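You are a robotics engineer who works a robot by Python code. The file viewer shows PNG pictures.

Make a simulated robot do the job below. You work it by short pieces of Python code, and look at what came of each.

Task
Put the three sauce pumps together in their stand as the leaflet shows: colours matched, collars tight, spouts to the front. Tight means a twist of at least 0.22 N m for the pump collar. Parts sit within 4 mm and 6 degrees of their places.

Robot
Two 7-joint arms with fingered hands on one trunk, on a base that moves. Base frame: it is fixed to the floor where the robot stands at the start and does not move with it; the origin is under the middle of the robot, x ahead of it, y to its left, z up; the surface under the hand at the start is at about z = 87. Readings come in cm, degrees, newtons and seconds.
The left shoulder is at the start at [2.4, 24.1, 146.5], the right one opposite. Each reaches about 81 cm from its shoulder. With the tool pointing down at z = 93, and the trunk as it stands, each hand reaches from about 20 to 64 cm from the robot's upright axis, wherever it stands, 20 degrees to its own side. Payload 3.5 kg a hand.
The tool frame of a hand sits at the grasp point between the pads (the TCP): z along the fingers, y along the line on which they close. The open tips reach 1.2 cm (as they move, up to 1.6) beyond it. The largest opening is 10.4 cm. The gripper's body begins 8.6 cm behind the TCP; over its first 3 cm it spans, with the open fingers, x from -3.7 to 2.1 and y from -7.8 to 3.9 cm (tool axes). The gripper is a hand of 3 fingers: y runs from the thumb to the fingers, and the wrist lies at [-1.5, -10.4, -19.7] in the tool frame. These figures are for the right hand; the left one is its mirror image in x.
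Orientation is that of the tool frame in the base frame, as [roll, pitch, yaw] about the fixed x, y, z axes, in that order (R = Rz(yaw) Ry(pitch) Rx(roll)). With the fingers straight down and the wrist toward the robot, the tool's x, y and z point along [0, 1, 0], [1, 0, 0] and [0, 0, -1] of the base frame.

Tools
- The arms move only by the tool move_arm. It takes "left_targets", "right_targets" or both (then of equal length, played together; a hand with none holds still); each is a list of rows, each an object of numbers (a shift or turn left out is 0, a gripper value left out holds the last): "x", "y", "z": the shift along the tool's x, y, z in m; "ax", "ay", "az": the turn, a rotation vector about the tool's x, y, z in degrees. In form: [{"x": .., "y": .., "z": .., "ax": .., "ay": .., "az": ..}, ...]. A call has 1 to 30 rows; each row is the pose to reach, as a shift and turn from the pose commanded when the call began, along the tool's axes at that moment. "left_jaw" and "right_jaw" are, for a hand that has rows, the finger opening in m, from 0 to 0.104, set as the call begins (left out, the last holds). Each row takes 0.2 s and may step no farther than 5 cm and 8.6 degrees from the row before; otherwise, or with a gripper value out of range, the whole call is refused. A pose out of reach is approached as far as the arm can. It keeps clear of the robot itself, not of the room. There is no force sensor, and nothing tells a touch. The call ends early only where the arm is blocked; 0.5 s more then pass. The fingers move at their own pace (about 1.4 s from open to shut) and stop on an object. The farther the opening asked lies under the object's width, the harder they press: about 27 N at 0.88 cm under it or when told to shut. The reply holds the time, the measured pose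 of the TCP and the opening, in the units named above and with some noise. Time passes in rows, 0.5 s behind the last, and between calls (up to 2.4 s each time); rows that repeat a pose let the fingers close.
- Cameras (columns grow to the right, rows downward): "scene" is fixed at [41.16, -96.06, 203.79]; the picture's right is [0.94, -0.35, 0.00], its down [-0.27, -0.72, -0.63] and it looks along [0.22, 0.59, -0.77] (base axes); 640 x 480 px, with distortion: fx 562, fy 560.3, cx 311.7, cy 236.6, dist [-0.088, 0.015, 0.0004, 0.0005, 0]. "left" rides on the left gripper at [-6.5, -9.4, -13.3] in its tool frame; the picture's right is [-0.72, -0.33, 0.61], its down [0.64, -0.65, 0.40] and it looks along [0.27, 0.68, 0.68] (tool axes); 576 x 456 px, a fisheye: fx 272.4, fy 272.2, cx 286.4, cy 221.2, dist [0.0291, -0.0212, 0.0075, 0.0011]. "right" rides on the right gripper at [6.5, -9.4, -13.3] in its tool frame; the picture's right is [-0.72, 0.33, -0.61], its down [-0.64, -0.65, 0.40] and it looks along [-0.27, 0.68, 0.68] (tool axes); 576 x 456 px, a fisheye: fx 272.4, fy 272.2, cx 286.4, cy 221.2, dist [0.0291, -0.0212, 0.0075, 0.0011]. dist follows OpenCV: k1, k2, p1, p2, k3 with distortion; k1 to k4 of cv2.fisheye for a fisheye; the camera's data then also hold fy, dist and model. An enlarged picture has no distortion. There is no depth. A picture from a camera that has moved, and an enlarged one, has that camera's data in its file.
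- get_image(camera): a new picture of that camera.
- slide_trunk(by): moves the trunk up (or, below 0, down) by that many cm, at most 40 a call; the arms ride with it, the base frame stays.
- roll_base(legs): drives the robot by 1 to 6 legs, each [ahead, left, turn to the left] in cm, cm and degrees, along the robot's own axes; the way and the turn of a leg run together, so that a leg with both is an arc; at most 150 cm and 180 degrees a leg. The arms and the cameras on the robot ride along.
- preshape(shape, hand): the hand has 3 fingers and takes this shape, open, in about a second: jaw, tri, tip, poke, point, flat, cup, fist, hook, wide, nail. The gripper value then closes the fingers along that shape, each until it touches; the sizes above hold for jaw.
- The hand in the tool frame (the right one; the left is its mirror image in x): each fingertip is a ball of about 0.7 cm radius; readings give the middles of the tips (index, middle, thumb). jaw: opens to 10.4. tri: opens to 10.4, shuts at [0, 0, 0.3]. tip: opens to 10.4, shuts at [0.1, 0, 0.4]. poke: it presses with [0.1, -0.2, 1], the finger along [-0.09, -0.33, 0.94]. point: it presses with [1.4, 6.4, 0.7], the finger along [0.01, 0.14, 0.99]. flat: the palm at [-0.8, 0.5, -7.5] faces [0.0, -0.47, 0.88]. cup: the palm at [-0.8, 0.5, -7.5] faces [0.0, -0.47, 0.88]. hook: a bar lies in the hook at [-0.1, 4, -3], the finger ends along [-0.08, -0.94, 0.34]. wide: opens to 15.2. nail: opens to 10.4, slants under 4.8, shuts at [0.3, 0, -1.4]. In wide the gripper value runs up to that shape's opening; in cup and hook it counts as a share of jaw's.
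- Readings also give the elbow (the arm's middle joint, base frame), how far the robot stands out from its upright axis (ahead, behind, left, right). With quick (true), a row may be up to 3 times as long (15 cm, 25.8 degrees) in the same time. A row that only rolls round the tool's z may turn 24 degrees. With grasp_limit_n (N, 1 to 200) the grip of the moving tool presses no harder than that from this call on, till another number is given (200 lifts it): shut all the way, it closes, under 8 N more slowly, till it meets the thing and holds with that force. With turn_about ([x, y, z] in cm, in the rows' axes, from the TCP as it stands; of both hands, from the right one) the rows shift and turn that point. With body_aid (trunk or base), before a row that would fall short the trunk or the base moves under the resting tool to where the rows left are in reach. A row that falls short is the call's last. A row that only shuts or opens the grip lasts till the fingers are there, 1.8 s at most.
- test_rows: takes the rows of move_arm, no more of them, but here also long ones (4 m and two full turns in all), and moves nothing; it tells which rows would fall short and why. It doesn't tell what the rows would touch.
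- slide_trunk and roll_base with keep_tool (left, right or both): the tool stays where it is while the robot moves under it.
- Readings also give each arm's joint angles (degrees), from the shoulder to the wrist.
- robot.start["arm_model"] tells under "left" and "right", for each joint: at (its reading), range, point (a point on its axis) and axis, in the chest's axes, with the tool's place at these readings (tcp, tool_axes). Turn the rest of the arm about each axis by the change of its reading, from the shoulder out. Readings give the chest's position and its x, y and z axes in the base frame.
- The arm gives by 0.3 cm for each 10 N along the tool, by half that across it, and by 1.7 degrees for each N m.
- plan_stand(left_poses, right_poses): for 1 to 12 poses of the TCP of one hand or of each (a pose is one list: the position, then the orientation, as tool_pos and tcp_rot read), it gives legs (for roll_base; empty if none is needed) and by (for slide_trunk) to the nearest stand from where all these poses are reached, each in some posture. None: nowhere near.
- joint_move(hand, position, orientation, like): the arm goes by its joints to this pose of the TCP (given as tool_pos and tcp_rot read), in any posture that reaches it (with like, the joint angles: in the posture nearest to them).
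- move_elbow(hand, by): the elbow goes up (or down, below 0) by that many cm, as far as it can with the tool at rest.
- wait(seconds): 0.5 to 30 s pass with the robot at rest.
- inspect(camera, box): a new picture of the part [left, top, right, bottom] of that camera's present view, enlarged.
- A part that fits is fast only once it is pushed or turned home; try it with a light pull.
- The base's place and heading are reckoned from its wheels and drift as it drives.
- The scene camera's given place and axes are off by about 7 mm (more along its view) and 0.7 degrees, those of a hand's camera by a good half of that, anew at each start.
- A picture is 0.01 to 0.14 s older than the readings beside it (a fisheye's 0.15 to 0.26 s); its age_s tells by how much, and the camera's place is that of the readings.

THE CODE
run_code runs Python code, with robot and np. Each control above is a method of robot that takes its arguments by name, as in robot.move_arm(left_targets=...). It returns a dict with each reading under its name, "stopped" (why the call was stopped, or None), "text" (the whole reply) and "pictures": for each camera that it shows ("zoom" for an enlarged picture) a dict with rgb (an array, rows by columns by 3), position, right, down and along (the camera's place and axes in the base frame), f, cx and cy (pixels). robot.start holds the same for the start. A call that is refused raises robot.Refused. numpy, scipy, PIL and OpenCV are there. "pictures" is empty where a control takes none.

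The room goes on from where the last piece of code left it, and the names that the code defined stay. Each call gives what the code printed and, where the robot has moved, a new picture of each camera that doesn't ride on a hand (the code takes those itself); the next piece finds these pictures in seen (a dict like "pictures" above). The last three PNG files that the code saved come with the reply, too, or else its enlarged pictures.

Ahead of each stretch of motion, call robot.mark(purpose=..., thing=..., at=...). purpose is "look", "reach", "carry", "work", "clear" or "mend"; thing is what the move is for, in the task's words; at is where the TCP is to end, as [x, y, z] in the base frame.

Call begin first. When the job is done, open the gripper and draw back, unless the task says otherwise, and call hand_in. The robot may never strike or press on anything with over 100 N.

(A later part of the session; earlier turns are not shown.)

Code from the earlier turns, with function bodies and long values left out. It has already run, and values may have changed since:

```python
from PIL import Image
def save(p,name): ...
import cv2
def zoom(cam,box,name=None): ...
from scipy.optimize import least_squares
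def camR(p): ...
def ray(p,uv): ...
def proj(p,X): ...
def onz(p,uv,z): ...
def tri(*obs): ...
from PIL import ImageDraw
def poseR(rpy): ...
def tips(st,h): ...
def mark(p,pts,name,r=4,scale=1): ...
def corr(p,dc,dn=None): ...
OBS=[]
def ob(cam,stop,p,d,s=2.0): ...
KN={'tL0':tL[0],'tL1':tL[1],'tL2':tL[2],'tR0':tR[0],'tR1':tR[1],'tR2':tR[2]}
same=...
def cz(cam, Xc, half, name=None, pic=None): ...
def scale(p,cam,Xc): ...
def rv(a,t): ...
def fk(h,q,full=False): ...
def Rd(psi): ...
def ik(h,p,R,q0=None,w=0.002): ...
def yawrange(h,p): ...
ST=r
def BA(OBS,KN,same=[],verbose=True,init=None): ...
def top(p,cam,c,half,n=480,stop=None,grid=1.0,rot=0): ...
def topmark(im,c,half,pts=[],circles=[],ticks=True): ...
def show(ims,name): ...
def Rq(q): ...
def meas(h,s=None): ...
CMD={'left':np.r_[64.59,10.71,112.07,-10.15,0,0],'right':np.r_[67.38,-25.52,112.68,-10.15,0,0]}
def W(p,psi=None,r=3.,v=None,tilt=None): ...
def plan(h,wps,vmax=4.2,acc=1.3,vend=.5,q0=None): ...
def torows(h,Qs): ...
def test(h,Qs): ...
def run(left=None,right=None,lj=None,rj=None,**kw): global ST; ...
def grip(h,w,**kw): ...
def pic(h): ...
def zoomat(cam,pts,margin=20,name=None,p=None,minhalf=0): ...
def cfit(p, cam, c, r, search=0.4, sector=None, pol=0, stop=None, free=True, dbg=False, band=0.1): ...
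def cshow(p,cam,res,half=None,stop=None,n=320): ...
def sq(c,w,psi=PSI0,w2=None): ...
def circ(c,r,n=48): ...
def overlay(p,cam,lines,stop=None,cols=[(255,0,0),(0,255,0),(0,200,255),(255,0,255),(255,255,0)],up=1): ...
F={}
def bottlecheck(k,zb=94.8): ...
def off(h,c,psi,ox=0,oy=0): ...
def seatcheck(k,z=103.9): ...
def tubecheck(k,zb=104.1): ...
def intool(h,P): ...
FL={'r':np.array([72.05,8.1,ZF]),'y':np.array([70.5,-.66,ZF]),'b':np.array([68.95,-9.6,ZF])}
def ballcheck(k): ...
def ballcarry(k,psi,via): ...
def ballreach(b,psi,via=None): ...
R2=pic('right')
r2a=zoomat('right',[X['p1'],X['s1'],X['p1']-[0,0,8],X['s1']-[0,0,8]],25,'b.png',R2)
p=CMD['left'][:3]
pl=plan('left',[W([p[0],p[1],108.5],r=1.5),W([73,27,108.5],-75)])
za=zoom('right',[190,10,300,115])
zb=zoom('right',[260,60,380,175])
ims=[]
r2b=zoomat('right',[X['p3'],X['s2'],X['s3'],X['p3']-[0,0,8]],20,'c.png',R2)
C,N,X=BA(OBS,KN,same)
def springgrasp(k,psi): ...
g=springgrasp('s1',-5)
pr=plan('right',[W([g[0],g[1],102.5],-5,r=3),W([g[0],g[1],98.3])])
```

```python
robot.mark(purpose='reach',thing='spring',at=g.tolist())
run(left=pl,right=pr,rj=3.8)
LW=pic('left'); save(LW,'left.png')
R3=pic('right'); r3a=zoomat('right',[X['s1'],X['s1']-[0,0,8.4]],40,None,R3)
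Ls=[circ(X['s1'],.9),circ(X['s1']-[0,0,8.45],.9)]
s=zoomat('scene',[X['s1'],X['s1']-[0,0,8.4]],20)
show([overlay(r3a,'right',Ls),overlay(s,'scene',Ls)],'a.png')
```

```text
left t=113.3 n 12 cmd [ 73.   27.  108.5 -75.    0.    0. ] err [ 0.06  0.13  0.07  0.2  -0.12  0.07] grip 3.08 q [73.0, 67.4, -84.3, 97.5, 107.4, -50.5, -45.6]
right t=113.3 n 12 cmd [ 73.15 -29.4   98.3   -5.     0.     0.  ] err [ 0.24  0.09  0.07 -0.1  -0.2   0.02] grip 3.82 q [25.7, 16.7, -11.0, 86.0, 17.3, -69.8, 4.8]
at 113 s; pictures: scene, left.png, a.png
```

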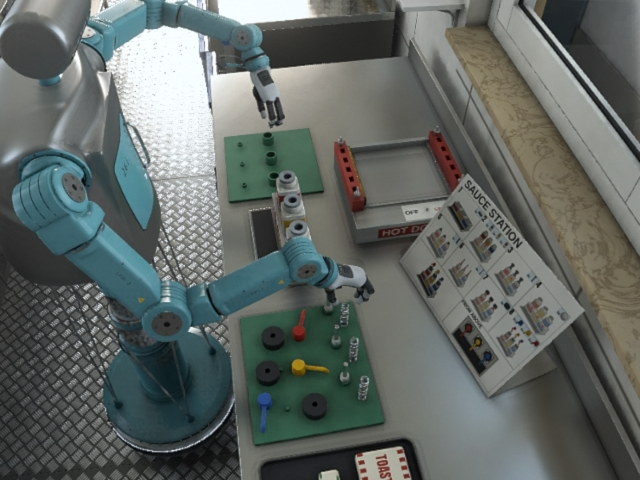

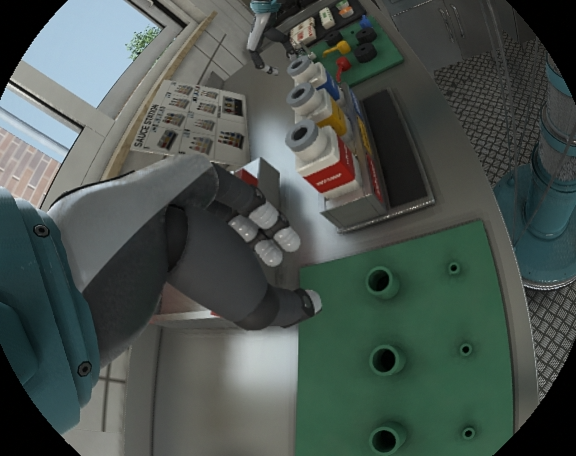

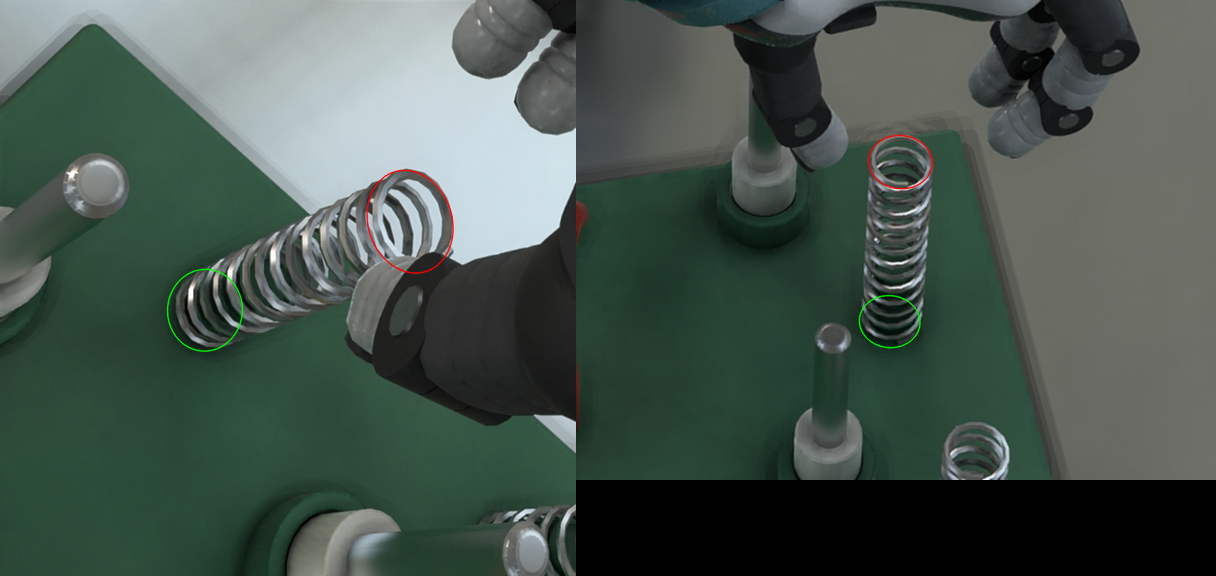

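```python
ob('right','R3',r3a,dict(p1=(99,184),s1=(410,221)),2.5)
def fix(h,q):
    e=meas(h)-CMD[h]; return np.array(q[:3])-e[:3]
g=fix('right',off('right',[*X['s1'][:2],95.4],-5,-.15,-.1))
run(right=plan('right',[W(g,v=1.5)]))
def shut(h,f,n=4):
    run(**{h:np.array([CMD[h]]*n),h[0]+'j':0},grasp_limit_n=f); print(ST[h+'_fingertips'])
shut('right',8)
r=zoomat('right',[X['s1'],X['s1']-[0,0,8.4]],40); s=zoomat('scene',[X['s1'],X['s1']-[0,0,8.4]],20)
show([overlay(r,'right',Ls),overlay(s,'scene',Ls)],'a.png')
ims=[]
for k in 'ryb':
    z=zoomat('left',[FL[k]],36); f=cfit(z,'left',np.r_[FL[k][:2],104.0],2.1,search=.45); print(k,f); ims.append(cshow(z,'left',f,3)); F['LW'+k]=(z,f)
show(ims,'b.png')
```

```text
right t=114.3 n 3 cmd [ 72.91 -29.49  95.33  -5.     0.     0.  ] err [ 0.19 -0.02 -0.1  -0.2  -0.09  0.11] grip 3.82 q [24.2, 16.2, -11.3, 81.7, 17.0, -64.3, 3.8]
right t=116.3 n 4 cmd [ 72.91 -29.49  95.33  -5.     0.     0.  ] err [ 0.18 -0.02 -0.08 -0.2  -0.19  0.12] grip 1.1 q [24.2, 16.2, -11.3, 81.8, 17.0, -64.3, 3.9]
[[0.58, 1.27, 0.39], [-1.13, 0.85, 0.37], [0.04, -1.47, 0.35]]
r (array([ 72.15,   8.21, 104.  ]), np.float64(2.1221252732828875), 0.004232935394473225, array([277.26, 307.89]))
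y (array([ 70.62,  -0.5 , 104.  ]), np.float64(2.1239828074918528), 0.0055275455777808544, array([276.13, 314.19]))
b (array([ 69.07,  -9.55, 104.  ]), np.float64(2.127611668490533), 0.009863043542538419, array([274.61, 324.47]))
at 116 s; pictures: scene, a.png, b.png
```

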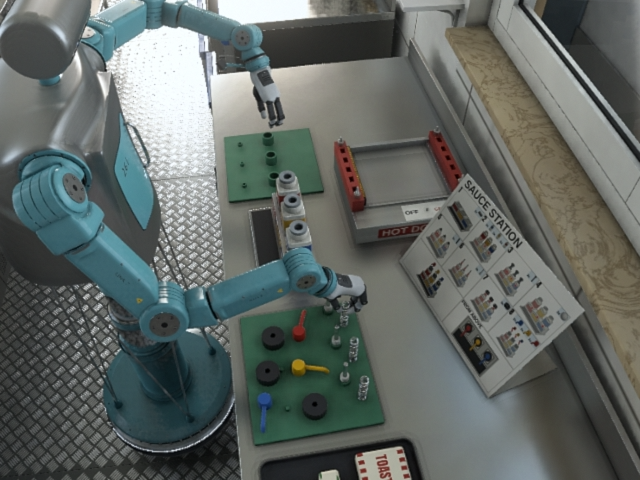

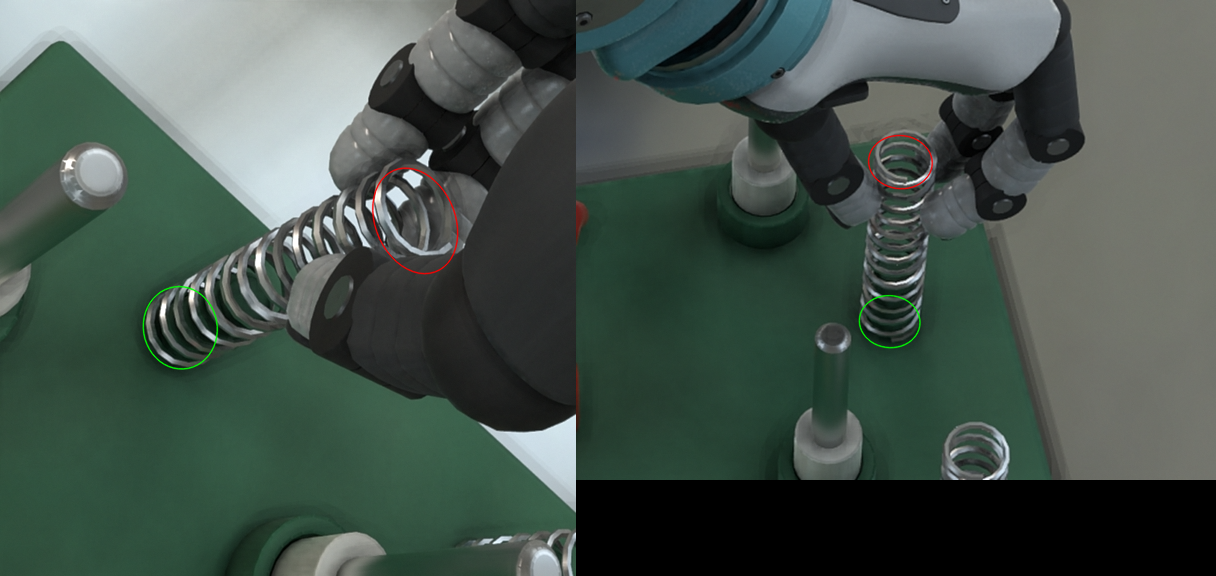

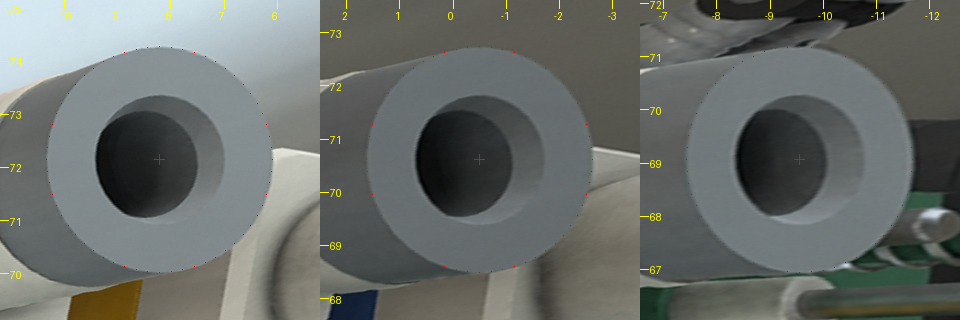

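```python
ZF=104.0
FL={'r':np.array([72.08,8.13,ZF]),'y':np.array([70.5,-.62,ZF]),'b':np.array([68.93,-9.66,ZF])}
def side(p,cam,c,z0,z1,half=2.4,ppc=70,guides=(),stop=None):
    q=corr(p,C[cam],N.get(stop)); d=np.array(c)-q['position']; d[2]=0; d/=np.linalg.norm(d); t=np.array([d[1],-d[0],0])
    s=np.arange(-half,half+1e-9,1/ppc); z=np.arange(z1,z0-1e-9,-1/ppc); Sg,Zg=np.meshgrid(s,z)
    Wp=np.array([c[0],c[1],0])+Sg[...,None]*t+Zg[...,None]*np.array([0,0,1.])
    uv=proj(q,Wp.reshape(-1,3)).astype(np.float32).reshape(Sg.shape+(2,))
    raw=cv2.remap(np.asarray(p['rgb']).astype(np.uint8),uv[...,0],uv[...,1],cv2.INTER_CUBIC)
    I=Image.fromarray(raw); dr=ImageDraw.Draw(I)
    for gx in guides:
        u=(gx+half)*ppc
        for v in range(0,raw.shape[0],14): dr.line([u,v,u,v+4],fill=(255,0,0))
    for zz in range(int(np.ceil(z0)),int(z1)+1):
        v=(z1-zz)*ppc; dr.line([0,v,8,v],fill=(255,255,0)); dr.text((10,v-5),str(zz),fill=(255,255,0))
    dr.text((40,2),'%s t=(%.2f,%.2f)'%(cam,t[0],t[1]),fill=(255,255,0))
    return np.array(I),t,raw
def incheck(k,rad,ztop=110.5,cams=('right','left','scene'),zc=None,rfit=2.1):
    out={};ims=[];tops=[]
    for cam in cams:
        c=FL[k].copy()
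        if zc: c[2]=zc
        p=zoomat(cam,[c+[0,0,-1],np.r_[c[:2],ztop]],{'right':48,'left':24,'scene':14}[cam])
        f=cfit(p,cam,c,rfit,search=.4,free=False); im,t,raw=side(p,cam,f[0],c[2]-2,ztop,guides=(-rad,0,rad))
        out[cam]=(p,f[0],t,raw); ims.append(im); tops.append(cshow(p,cam,f,2.4,n=im.shape[1])); print(cam,'flange',f[0],round(f[2],3),'t',t[:2])
    Image.fromarray(np.vstack([np.hstack(ims),np.hstack(tops)])).save('a.png'); return out
t=off('right',[*FL['r'][:2],112.2],10,.05,-.05); p=CMD['right'][:3]
robot.mark(purpose='carry',thing='spring',at=[t[0],t[1],105.6])
pl=plan('right',[W([p[0],p[1],98],v=1.5,r=0),W([p[0],p[1],114],r=5),W([t[0]-.1,t[1],113.8],10,r=1.2),W(t-[.1,0,0])]); r=test('right',pl)
if 'every row' in r['text']:
    run(right=pl); print(ST['right_fingertips']); o=incheck('r',.9)
```

```text
17 every row is in reach
right fingertips at the last pose, as now bent (base frame): [[73.5, 9.0, 111.7], [73.4, 7.2, 111.7], [70.8, 7.9, 111.8]]
right t=120.2 n 17 cmd [ 72.04   8.09 112.2   10.     0.     0.  ] err [ 0.13 -0.1   0.1  -0.1   0.18  0.13] grip 0.91 q [62.1, -2.4, -66.8, 86.8, 26.8, -87.5, 52.5]
[[0.74, 1.13, 0.37], [-1.12, 0.82, 0.39], [0.06, -1.34, 0.3]]
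right flange [ 71.98   8.08 104.  ] 0.01 t [-0.41 -0.91]
left flange [ 72.23   8.11 104.  ] 0.024 t [-0.96 -0.28]
scene flange [ 71.98   7.99 104.  ] 0.025 t [ 0.96 -0.28]
at 120 s; pictures: scene, a.png
```

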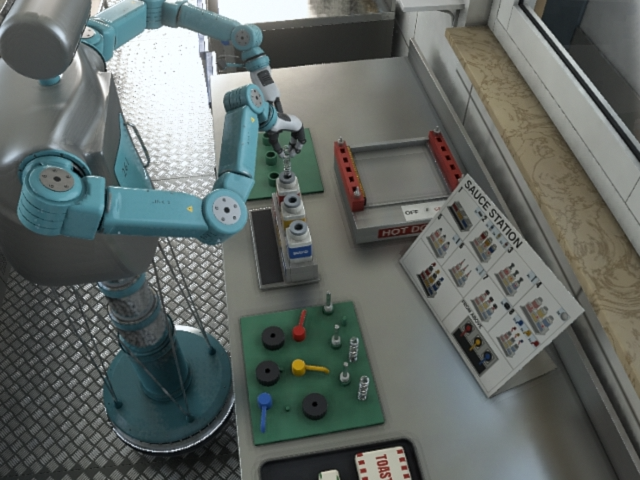

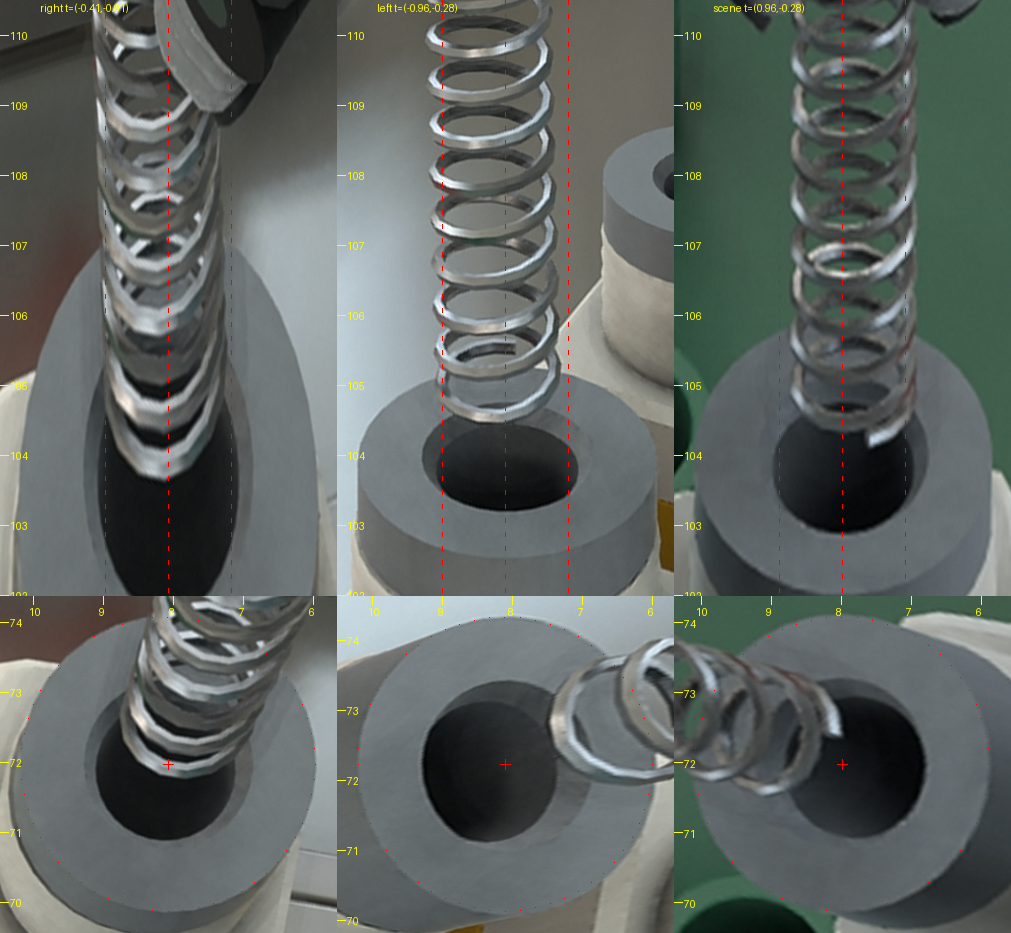

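```python
p=CMD['right'][:3]+[-.15,-.02,0]
run(right=plan('right',[W([p[0],p[1],111.9],v=.4,r=.1),W([p[0],p[1],110.3],v=.7,r=0),W([p[0]-.05,p[1],105.7],v=1.6)]))
print(ST['right_fingertips'])
def look(k,z0=103,z1=110,name='a.png',cams=('right','left','scene')):
    c=FL[k]; show([zoomat(cam,[np.r_[c[:2],z0],np.r_[c[:2],z1]],{'right':48,'left':28,'scene':16}[cam])['rgb'] for cam in cams],name)
look('r',103,108)
```

```text
right t=122.0 n 7 cmd [ 71.84   8.07 105.7   10.     0.     0.  ] err [ 0.1  -0.03 -0.01 -0.1  -0.16 -0.23] grip 0.89 q [58.4, -0.8, -73.7, 83.3, 23.7, -78.8, 56.1]
[[0.74, 1.13, 0.37], [-1.12, 0.82, 0.39], [-0.04, -1.47, 0.34]]
at 122 s; pictures: scene, a.png
```

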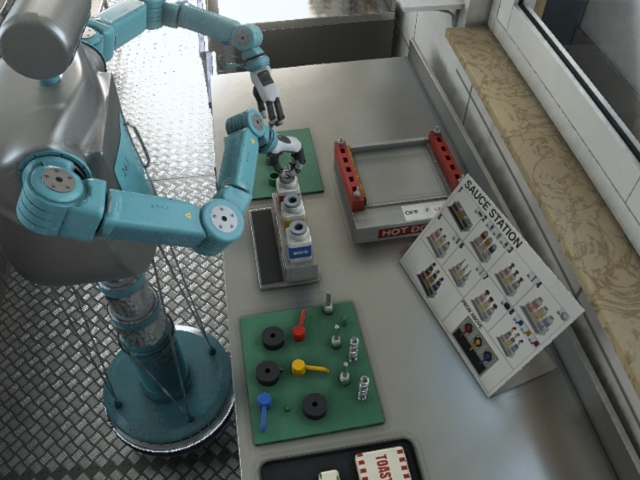

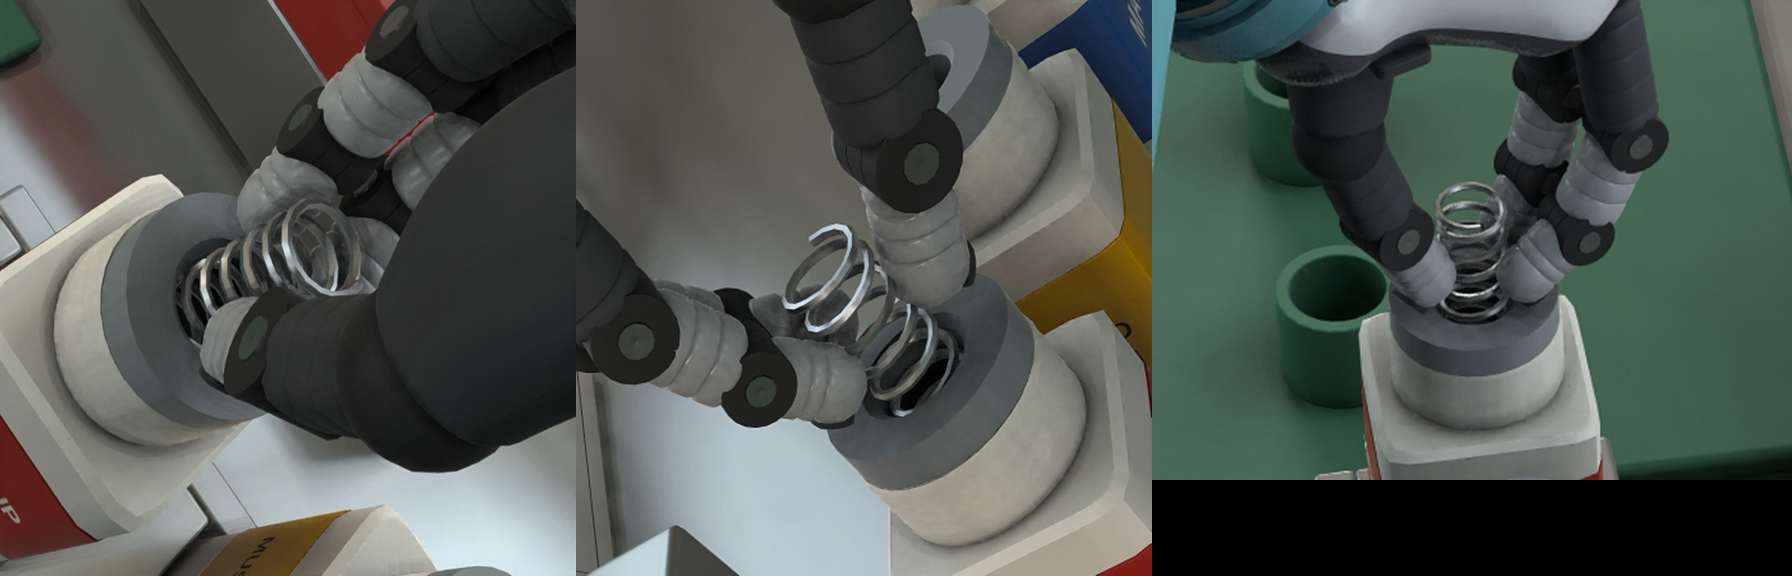

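```python
robot.mark(purpose='clear',thing='spring',at=[71.8,8.1,108])
grip('right',3.8); look('r',103,106,'b.png')
ERM=np.array([.19,0,-.06])
def fetch(k,z,psi,thing,zup=108,ox=-.25,jaw=None):
    g=off('right',[*X[k][:2],z],psi,ox,-.1)-ERM; p=CMD['right'][:3]
    robot.mark(purpose='reach',thing=thing,at=g.tolist())
    pl=plan('right',[W([p[0],p[1],zup],r=1.5),W([p[0]*.3+g[0]*.7,-19,zup],r=6),W([g[0],g[1],102],psi,r=3),W([g[0],g[1],z+2],r=0),W(g,v=1.2)]); r=test('right',pl)
    if 'every row' in r['text']: run(right=pl,rj=jaw); print('in tool',intool('right',X[k])); return True
fetch('s2',95.35,-10,'spring')
Ls=[circ(X['s2'],.9),circ(X['s2']-[0,0,8.45],.9)]
r=zoomat('right',[X['s2'],X['s2']-[0,0,8.4]],40); s=zoomat('scene',[X['s2'],X['s2']-[0,0,8.4]],20)
show([overlay(r,'right',Ls),overlay(s,'scene',Ls)],'a.png')
```

```text
right t=123.5 n 1 cmd [ 71.84   8.07 105.7   10.     0.     0.  ] err [ 0.09 -0.01 -0.01  0.   -0.06 -0.21] grip 3.48 q [58.4, -0.8, -73.7, 83.3, 23.7, -78.8, 56.1]
17 every row is in reach
right fingertips at the last pose, as now bent (base frame): [[74.2, -38.5, 94.9], [73.9, -40.1, 94.9], [68.9, -38.1, 95.0]]
right t=127.4 n 17 cmd [ 71.32 -38.66  95.41 -10.     0.     0.  ] err [ 0.21  0.13  0.01 -0.1  -0.12 -0.08] grip 3.5 q [43.6, 48.7, -58.2, 77.1, 42.5, -43.7, 33.2]
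in tool [-0.38 -0.09 -0.84]
at 127 s; pictures: scene, b.png, a.png
```

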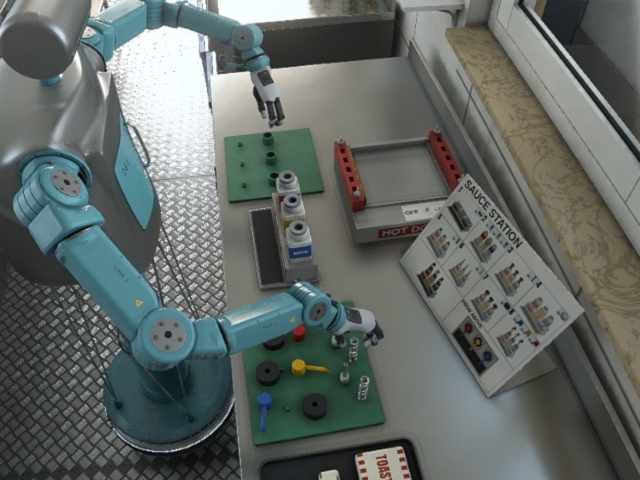

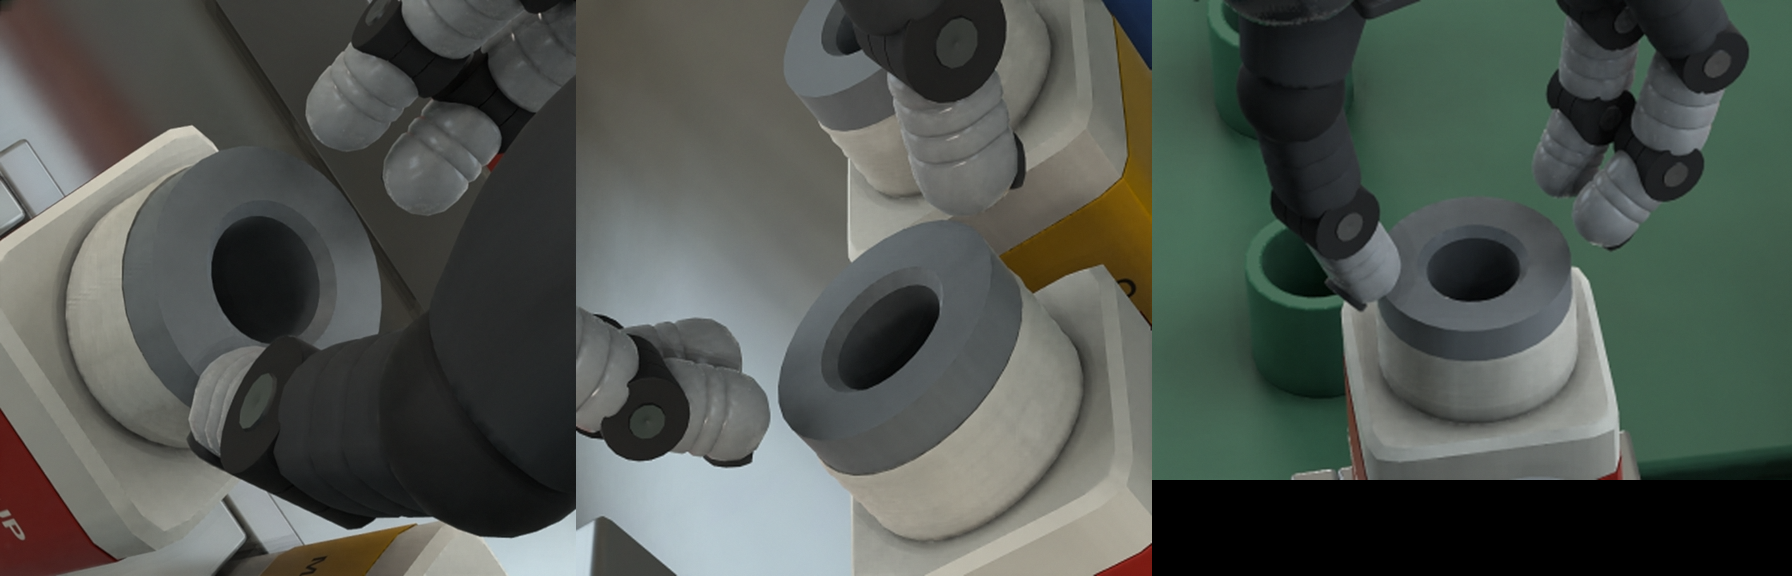

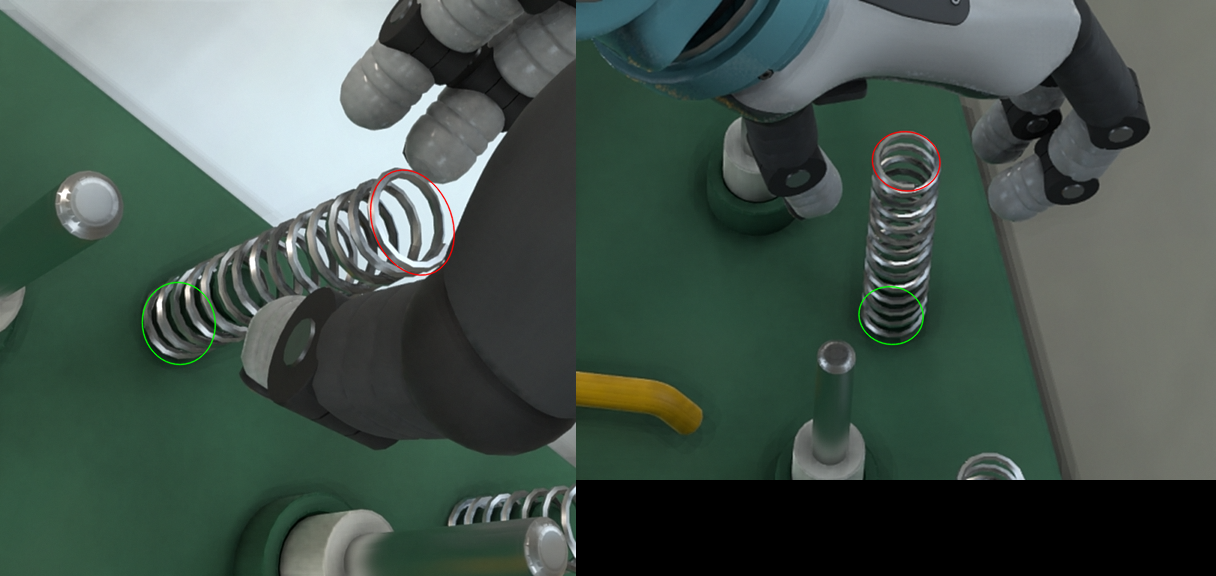

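```python
q=CMD['right'].copy(); q[:3]+=Rq(q)@[-.12,0,0]
run(right=np.array([q]*4),rj=0,grasp_limit_n=8); print(ST['right_fingertips'])
def objx(h,R):
    ft=np.array(ST[h+'_fingertips'])[:,:2]
    s=least_squares(lambda c: np.linalg.norm(ft-c[:2],axis=1)-c[2],[0,0,R]); return s.x
print(objx('right',1.5))
def bring(k,zh,thing,zend,psi=5,ox=-.15,oy=0,zup=1.7,err=(.12,-.05,.05)):
    t=off('right',[*FL[k][:2],zh],psi,ox,oy)-np.array(err); p=CMD['right'][:3]
    robot.mark(purpose='carry',thing=thing,at=[t[0],t[1],zend])
    pl=plan('right',[W([p[0],p[1],p[2]+2.7],v=1.5,r=0),W([p[0],p[1],zh+zup-4],r=6),W([t[0],-17,zh+zup],r=5),W([t[0],t[1],zh+zup],psi,r=1.2),W(t)]); r=test('right',pl)
    if 'every row' in r['text']: run(right=pl); print(ST['right_fingertips']); return True
if bring('y',112.3,'spring',105.7): o=incheck('y',.88)
```

```text
right t=128.6 n 4 cmd [ 71.3  -38.77  95.41 -10.     0.     0.  ] err [ 0.3   0.11  0.05 -0.1  -0.12 -0.08] grip 0.6 q [43.6, 48.7, -58.2, 76.9, 42.6, -43.6, 33.0]
[[0.71, 0.89, 0.41], [-1.18, 1.23, 0.45], [-0.06, -1.53, 0.45]]
[-0.44 -0.08  1.5 ]
16 every row is in reach
right fingertips at the last pose, as now bent (base frame): [[71.4, 0.4, 111.8], [72.0, -1.3, 111.7], [69.1, -0.5, 111.8]]
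right t=132.3 n 16 cmd [ 70.37  -0.42 112.25   5.     0.     0.  ] err [ 0.3  -0.09 -0.18  0.2  -0.01  0.1 ] grip 0.57 q [64.0, 13.5, -70.1, 101.6, 32.3, -88.8, 59.9]
[[0.56, 0.7, 0.39], [-1.09, 1.25, 0.42], [-0.03, -1.15, 0.41]]
right flange [ 70.5   -0.64 104.  ] 0.009 t [-0.5  -0.87]
left flange [ 70.58  -0.49 104.  ] 0.014 t [-0.99 -0.17]
scene flange [ 70.43  -0.63 104.  ] 0.013 t [ 0.96 -0.29]
at 132 s; pictures: scene, a.png
```

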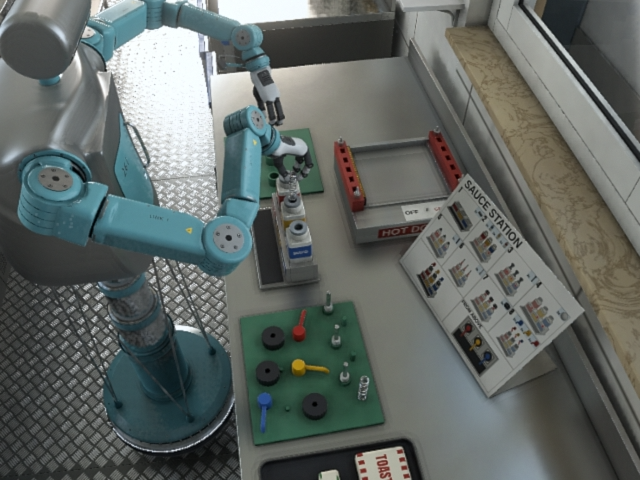

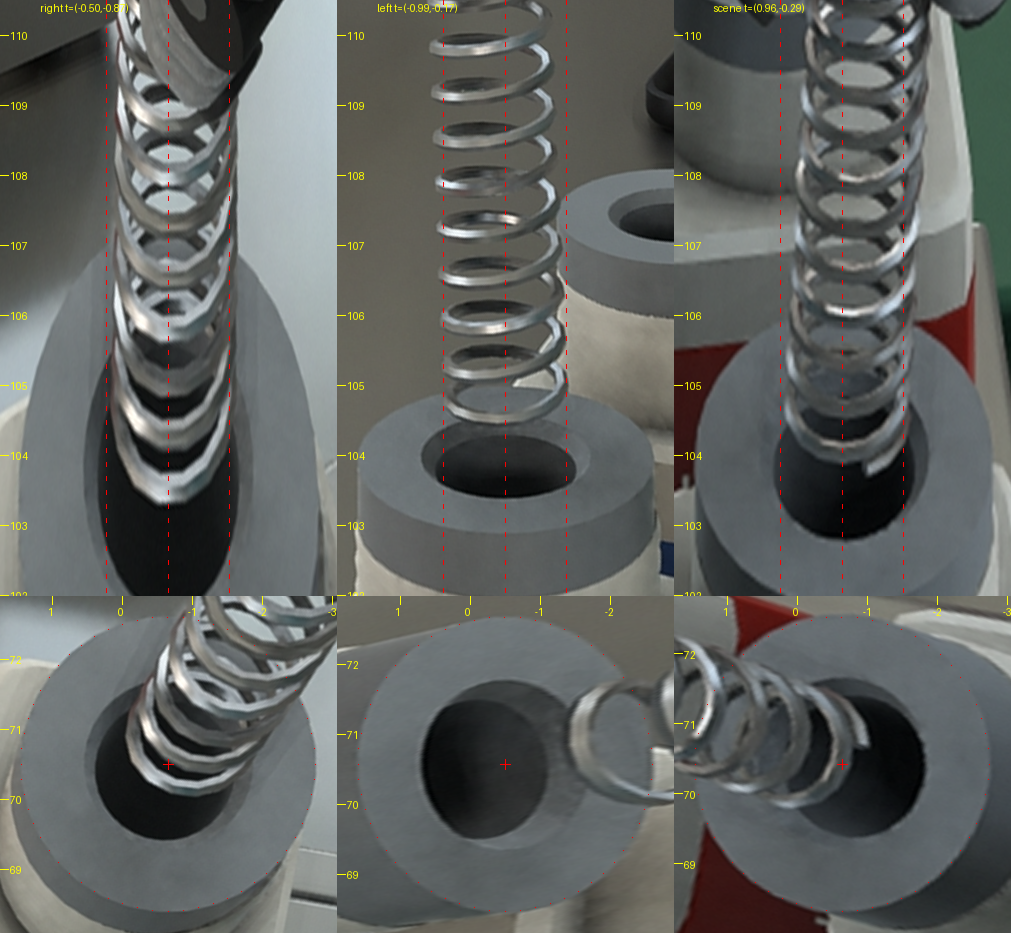

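```python
def solve2(o,d):
    A=np.array([o[c][2][:2] for c in d]); return np.linalg.lstsq(A,np.array([d[c] for c in d]),rcond=None)[0]
def align(h,o,foot,zf,upper,zu,gain=1.):
    f=solve2(o,foot); u=solve2(o,upper); sl=(u-f)/(zu-zf)*gain; q=CMD[h].copy()
    tilt=np.degrees([sl[1],-sl[0]]); H=q[2]-zf
    q[:2]-=f+sl*H; q[4:6]+=tilt; print('foot',f,'upper',u,'tilt',tilt); return q
q=align('right',o,dict(right=.12,left=0,scene=.06),104.8,dict(right=.13,left=-.25,scene=.35),110,.85)
run(right=plan('right',[W([q[0],q[1],112.0],tilt=q[4:],v=.8,r=.1),W([q[0],q[1],110.3],v=.7,r=0),W([q[0],q[1],105.9],v=1.6)]))
look('y',103,108)
```

```text
foot [ 0.02 -0.15] upper [ 0.29 -0.3 ] tilt [-1.47 -2.5 ]
right t=134.3 n 8 cmd [ 70.02  -0.08 105.9    5.    -1.47  -2.5 ] err [ 0.3   0.08 -0.04  0.03  0.09 -0.13] grip 0.62 q [57.9, 13.3, -75.6, 99.0, 22.3, -82.5, 62.2]
at 134 s; pictures: scene, a.png
```

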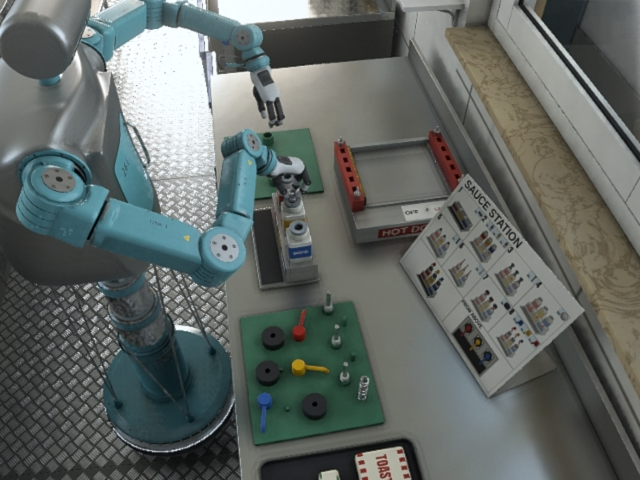

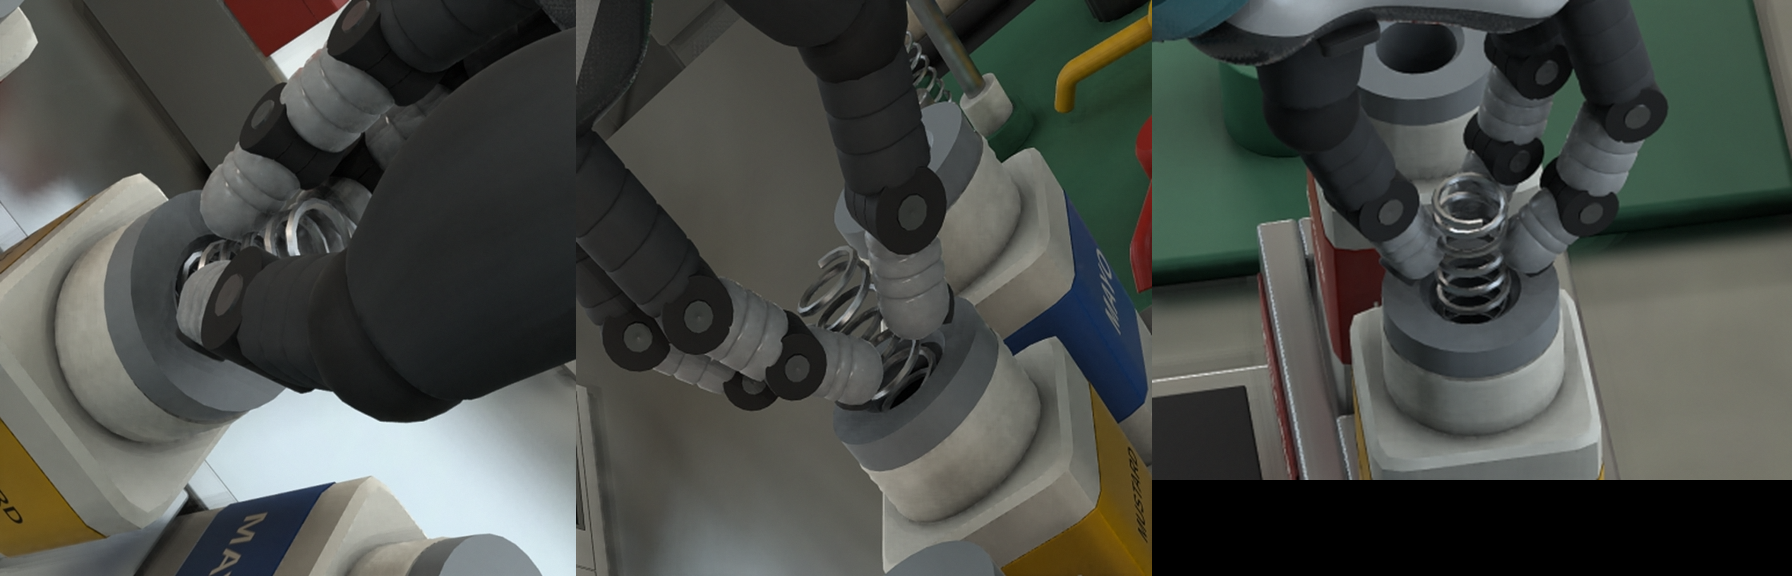

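```python
robot.mark(purpose='clear',thing='spring',at=[70.3,0,108])
grip('right',3.6); look('y',103,106,'b.png')
CMD['right']+=np.array([.2,.03,-.04,0,0,0]); ERM=np.array([.03,.05,0.04])
def fetch(k,z,psi,thing,zup=108,ox=-.16,jaw=None):
    g=off('right',[*X[k][:2],z],psi,ox,-.1)-ERM; p=CMD['right'][:3]
    robot.mark(purpose='reach',thing=thing,at=g.tolist())
    pl=plan('right',[W([p[0],p[1],zup],r=1.5),W([p[0]*.3+g[0]*.7,-19,zup],r=6,tilt=(0,0)),W([g[0],g[1],102],psi,r=3),W([g[0],g[1],z+2],r=0),W(g,v=1.2)]); r=test('right',pl)
    if 'every row' in r['text']: run(right=pl,rj=jaw); print('in tool',intool('right',X[k])); return True
def centre_shut(k,f=8,ox=-.16,oy=-.1):
    d=intool('right',X[k]); q=CMD['right'].copy(); e=np.array([d[0]-ox,d[1]-oy,0])
    if np.linalg.norm(e)>.07: q[:3]+=Rq(q)@e
    run(right=np.array([q]*4),rj=0,grasp_limit_n=f); print(ST['right_fingertips']); x=objx('right',1.5); print('obj',x); return x
if fetch('s3',95.35,-15,'spring'):
    x=centre_shut('s3')
    if 1.3<x[2]<1.7 and bring('b',112.3,'spring',105.7,ox=x[0],oy=x[1],err=(.05,-.08,-.05)): o=incheck('b',.88)
```

```text
right t=135.8 n 1 cmd [ 70.02  -0.08 105.9    5.    -1.47  -2.5 ] err [ 0.3   0.09 -0.03  0.03  0.19 -0.12] grip 3.66 q [57.9, 13.3, -75.6, 99.1, 22.3, -82.5, 62.2]
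17 every row is in reach
right fingertips at the last pose, as now bent (base frame): [[72.3, -48.2, 94.9], [72.1, -49.8, 94.9], [67.3, -47.4, 95.0]]
right t=139.6 n 17 cmd [ 69.81 -48.14  95.31 -15.     0.     0.  ] err [-0.05 -0.12 -0.08  0.2   0.1  -0.03] grip 3.64 q [48.4, 54.2, -64.4, 64.9, 58.9, -34.5, 21.6]
in tool [ 0.03 -0.06 -1.05]
right t=140.8 n 4 cmd [ 69.9  -47.97  95.31 -15.     0.     0.  ] err [-0.02  0.04  0.02  0.2   0.1  -0.03] grip 1.27 q [48.4, 54.1, -64.4, 65.3, 58.3, -34.6, 22.3]
[[0.6, 1.33, 0.32], [-1.15, 1.11, 0.37], [-0.02, -1.58, 0.29]]
obj [-0.12 -0.04  1.54]
17 every row is in reach
right fingertips at the last pose, as now bent (base frame): [[70.2, -8.7, 111.9], [70.1, -10.4, 111.9], [67.4, -9.6, 112.0]]
right t=144.7 n 17 cmd [ 68.91  -9.46 112.35   5.     0.     0.  ] err [-0.01  0.17 -0.19  0.    0.01 -0.1 ] grip 0.0 q [64.9, 30.8, -69.9, 112.4, 38.9, -83.8, 58.1]
[[0.6, 0.33, 0.48], [-1.14, 0.14, 0.32], [-0.1, -0.59, 0.19]]
right flange [ 68.78  -9.52 104.  ] 0.01 t [-0.51 -0.86]
left flange [ 69.02  -9.48 104.  ] 0.013 t [-1.  -0.1]
scene flange [ 68.87  -9.65 104.  ] 0.023 t [ 0.95 -0.3 ]
at 145 s; pictures: scene, b.png, a.png
```

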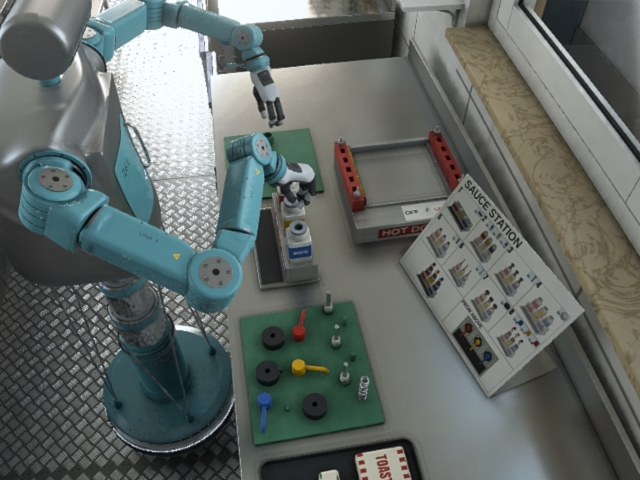

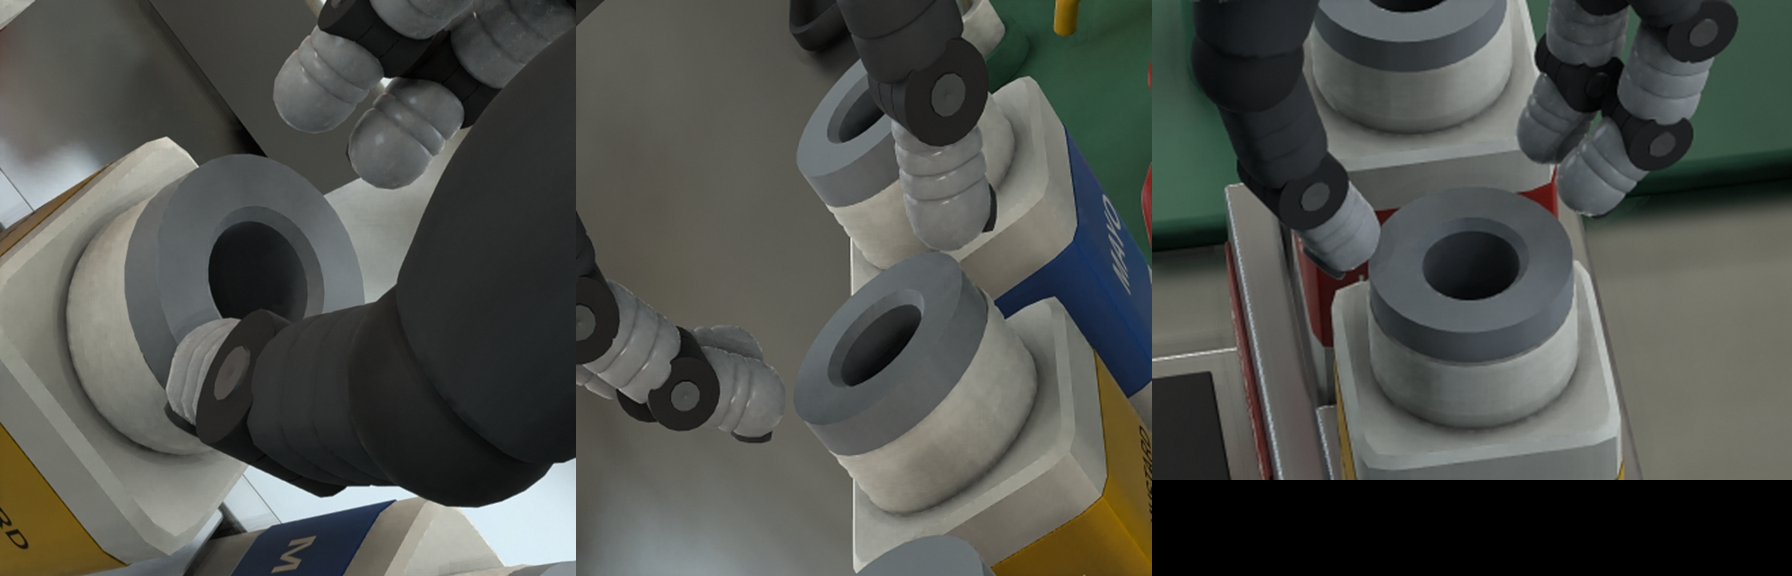

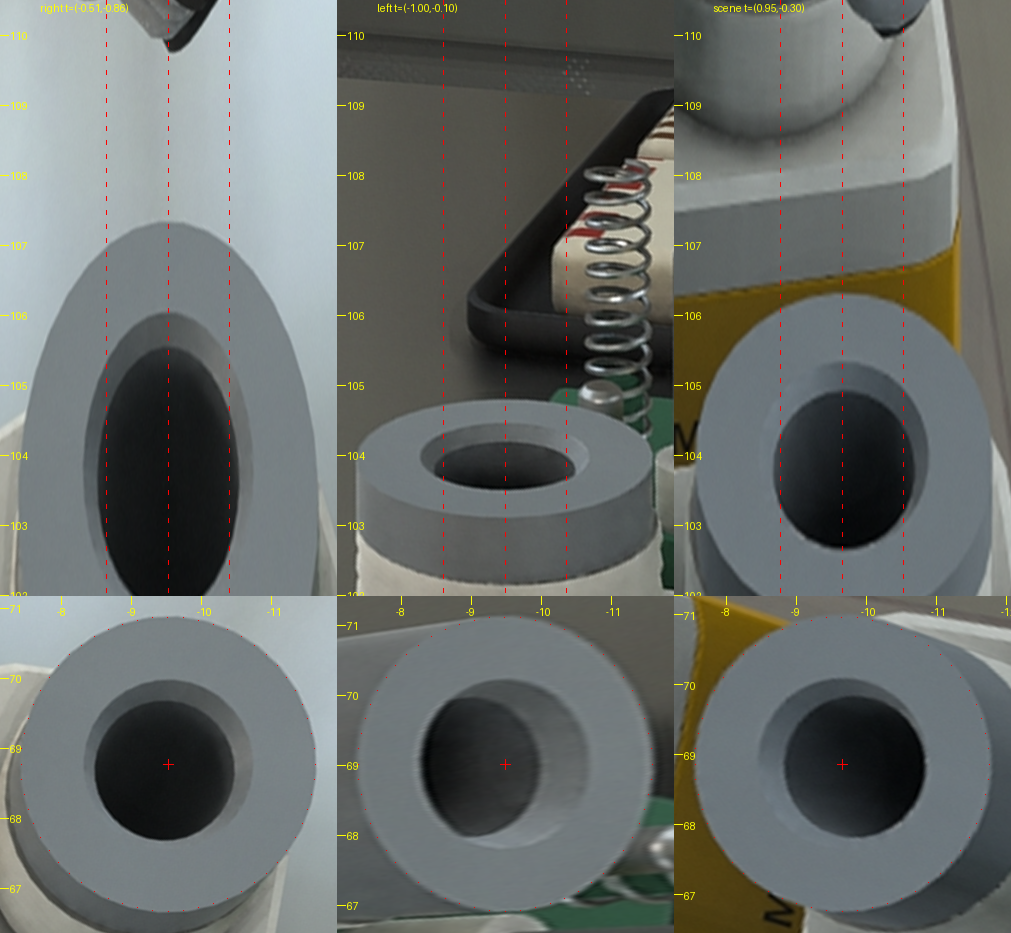

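```python
Ls=[circ(X['s3'],.9),circ(X['s3']-[0,0,8.45],.9)]
s=zoomat('scene',[X['s3'],X['s3']-[0,0,8.4]],20); l=zoomat('left',[X['s3'],X['s3']-[0,0,8.4]],20); r=zoomat('right',[X['s3'],X['s3']-[0,0,8.4]],20)
show([overlay(s,'scene',Ls),overlay(l,'left',Ls),overlay(r,'right',Ls)],'a.png')
```

```text
at 145 s; pictures: a.png
```

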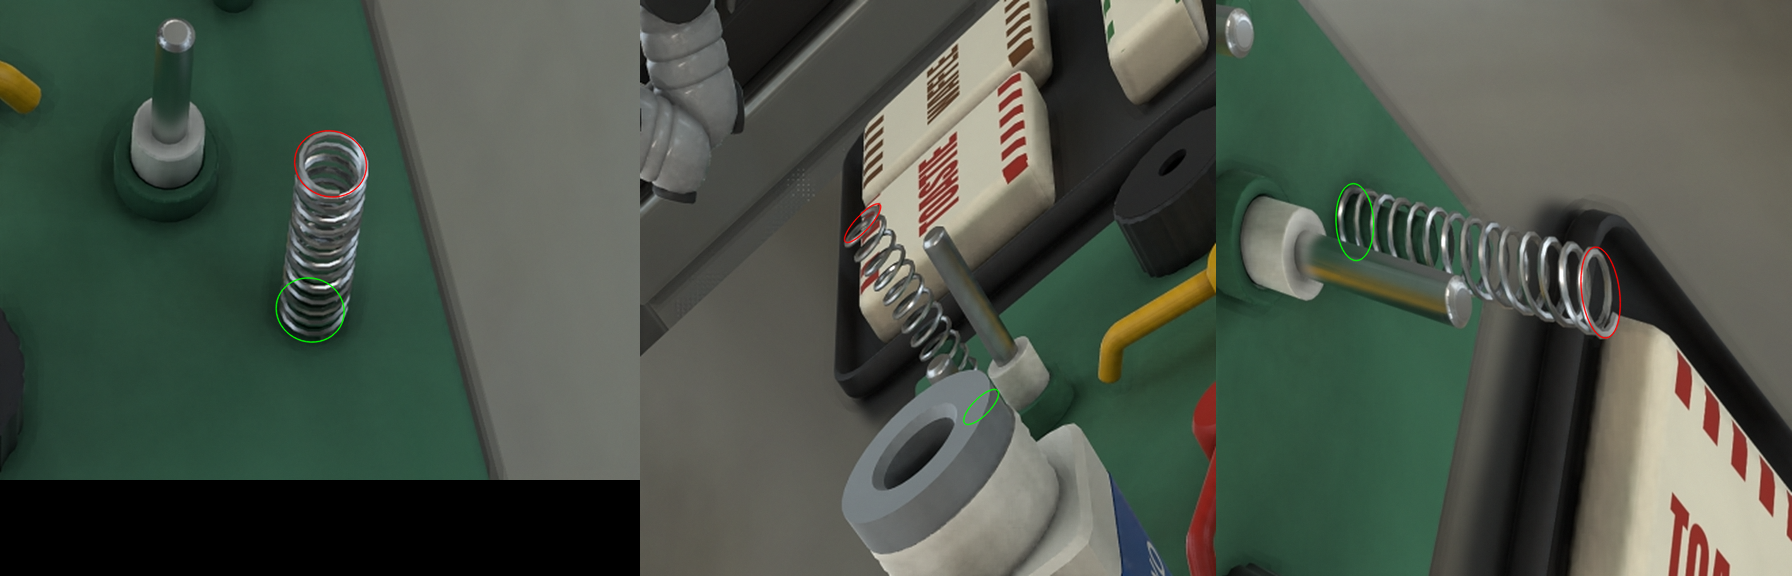

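```python
def fetch(k,z,psi,thing,zup=108,ox=-.16,jaw=None,purpose='reach'):
    g=off('right',[*X[k][:2],z],psi,ox,-.1)-ERM; p=CMD['right'][:3]
    robot.mark(purpose=purpose,thing=thing,at=g.tolist())
    w=[W([p[0],p[1],zup],r=1.5)] if zup>p[2] else []
    pl=plan('right',w+[W([p[0]*.3+g[0]*.7,-19,zup],r=6,tilt=(0,0)),W([g[0],g[1],102],psi,r=3),W([g[0],g[1],z+2],r=0),W(g,v=1.2)]); r=test('right',pl)
    if 'every row' in r['text']: run(right=pl,rj=jaw); print('in tool',intool('right',X[k])); return True
def centre_shut(k,f=8,ox=-.16,oy=-.1,n=8):
    d=intool('right',X[k]); q=CMD['right'].copy(); e=np.array([d[0]-ox,d[1]-oy,0])*.7
    if np.linalg.norm(e)>.07: q[:3]+=Rq(q)@e
    run(right=np.array([q]*n),rj=0,grasp_limit_n=f); print(ST['right_fingertips']); x=objx('right',1.5); print('obj',x); return x
ERM=np.array([0,-.03,-.03])
if fetch('s3',95.35,-15,'spring',zup=109,jaw=3.4,purpose='mend'):
    x=centre_shut('s3')
    r=zoomat('right',[X['s3'],X['s3']-[0,0,8.4]],40); s=zoomat('scene',[X['s3'],X['s3']-[0,0,8.4]],20)
    show([overlay(r,'right',Ls),overlay(s,'scene',Ls)],'a.png')
```

```text
15 every row is in reach
right fingertips at the last pose, as now bent (base frame): [[70.3, -47.5, 95.0], [69.7, -49.1, 95.1], [69.3, -48.0, 95.2]]
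right t=148.2 n 15 cmd [ 69.84 -48.06  95.38 -15.     0.     0.  ] err [-0.04 -0.16 -0.08 -0.1   0.19 -0.05] grip 3.25 q [49.8, 54.6, -67.1, 65.0, 59.4, -33.8, 22.9]
in tool [-0.02 -0.09 -0.98]
right t=150.3 n 8 cmd [ 69.88 -47.97  95.38 -15.     0.     0.  ] err [ 0.05  0.08 -0.08 -0.1   0.19 -0.05] grip 0.68 q [49.8, 54.4, -67.0, 65.3, 58.9, -34.0, 23.5]
[[0.63, 0.43, 0.31], [-1.11, 1.55, 0.34], [0.02, -0.95, 0.35]]
obj [-0.74  0.21  1.39]
at 150 s; pictures: scene, a.png
```

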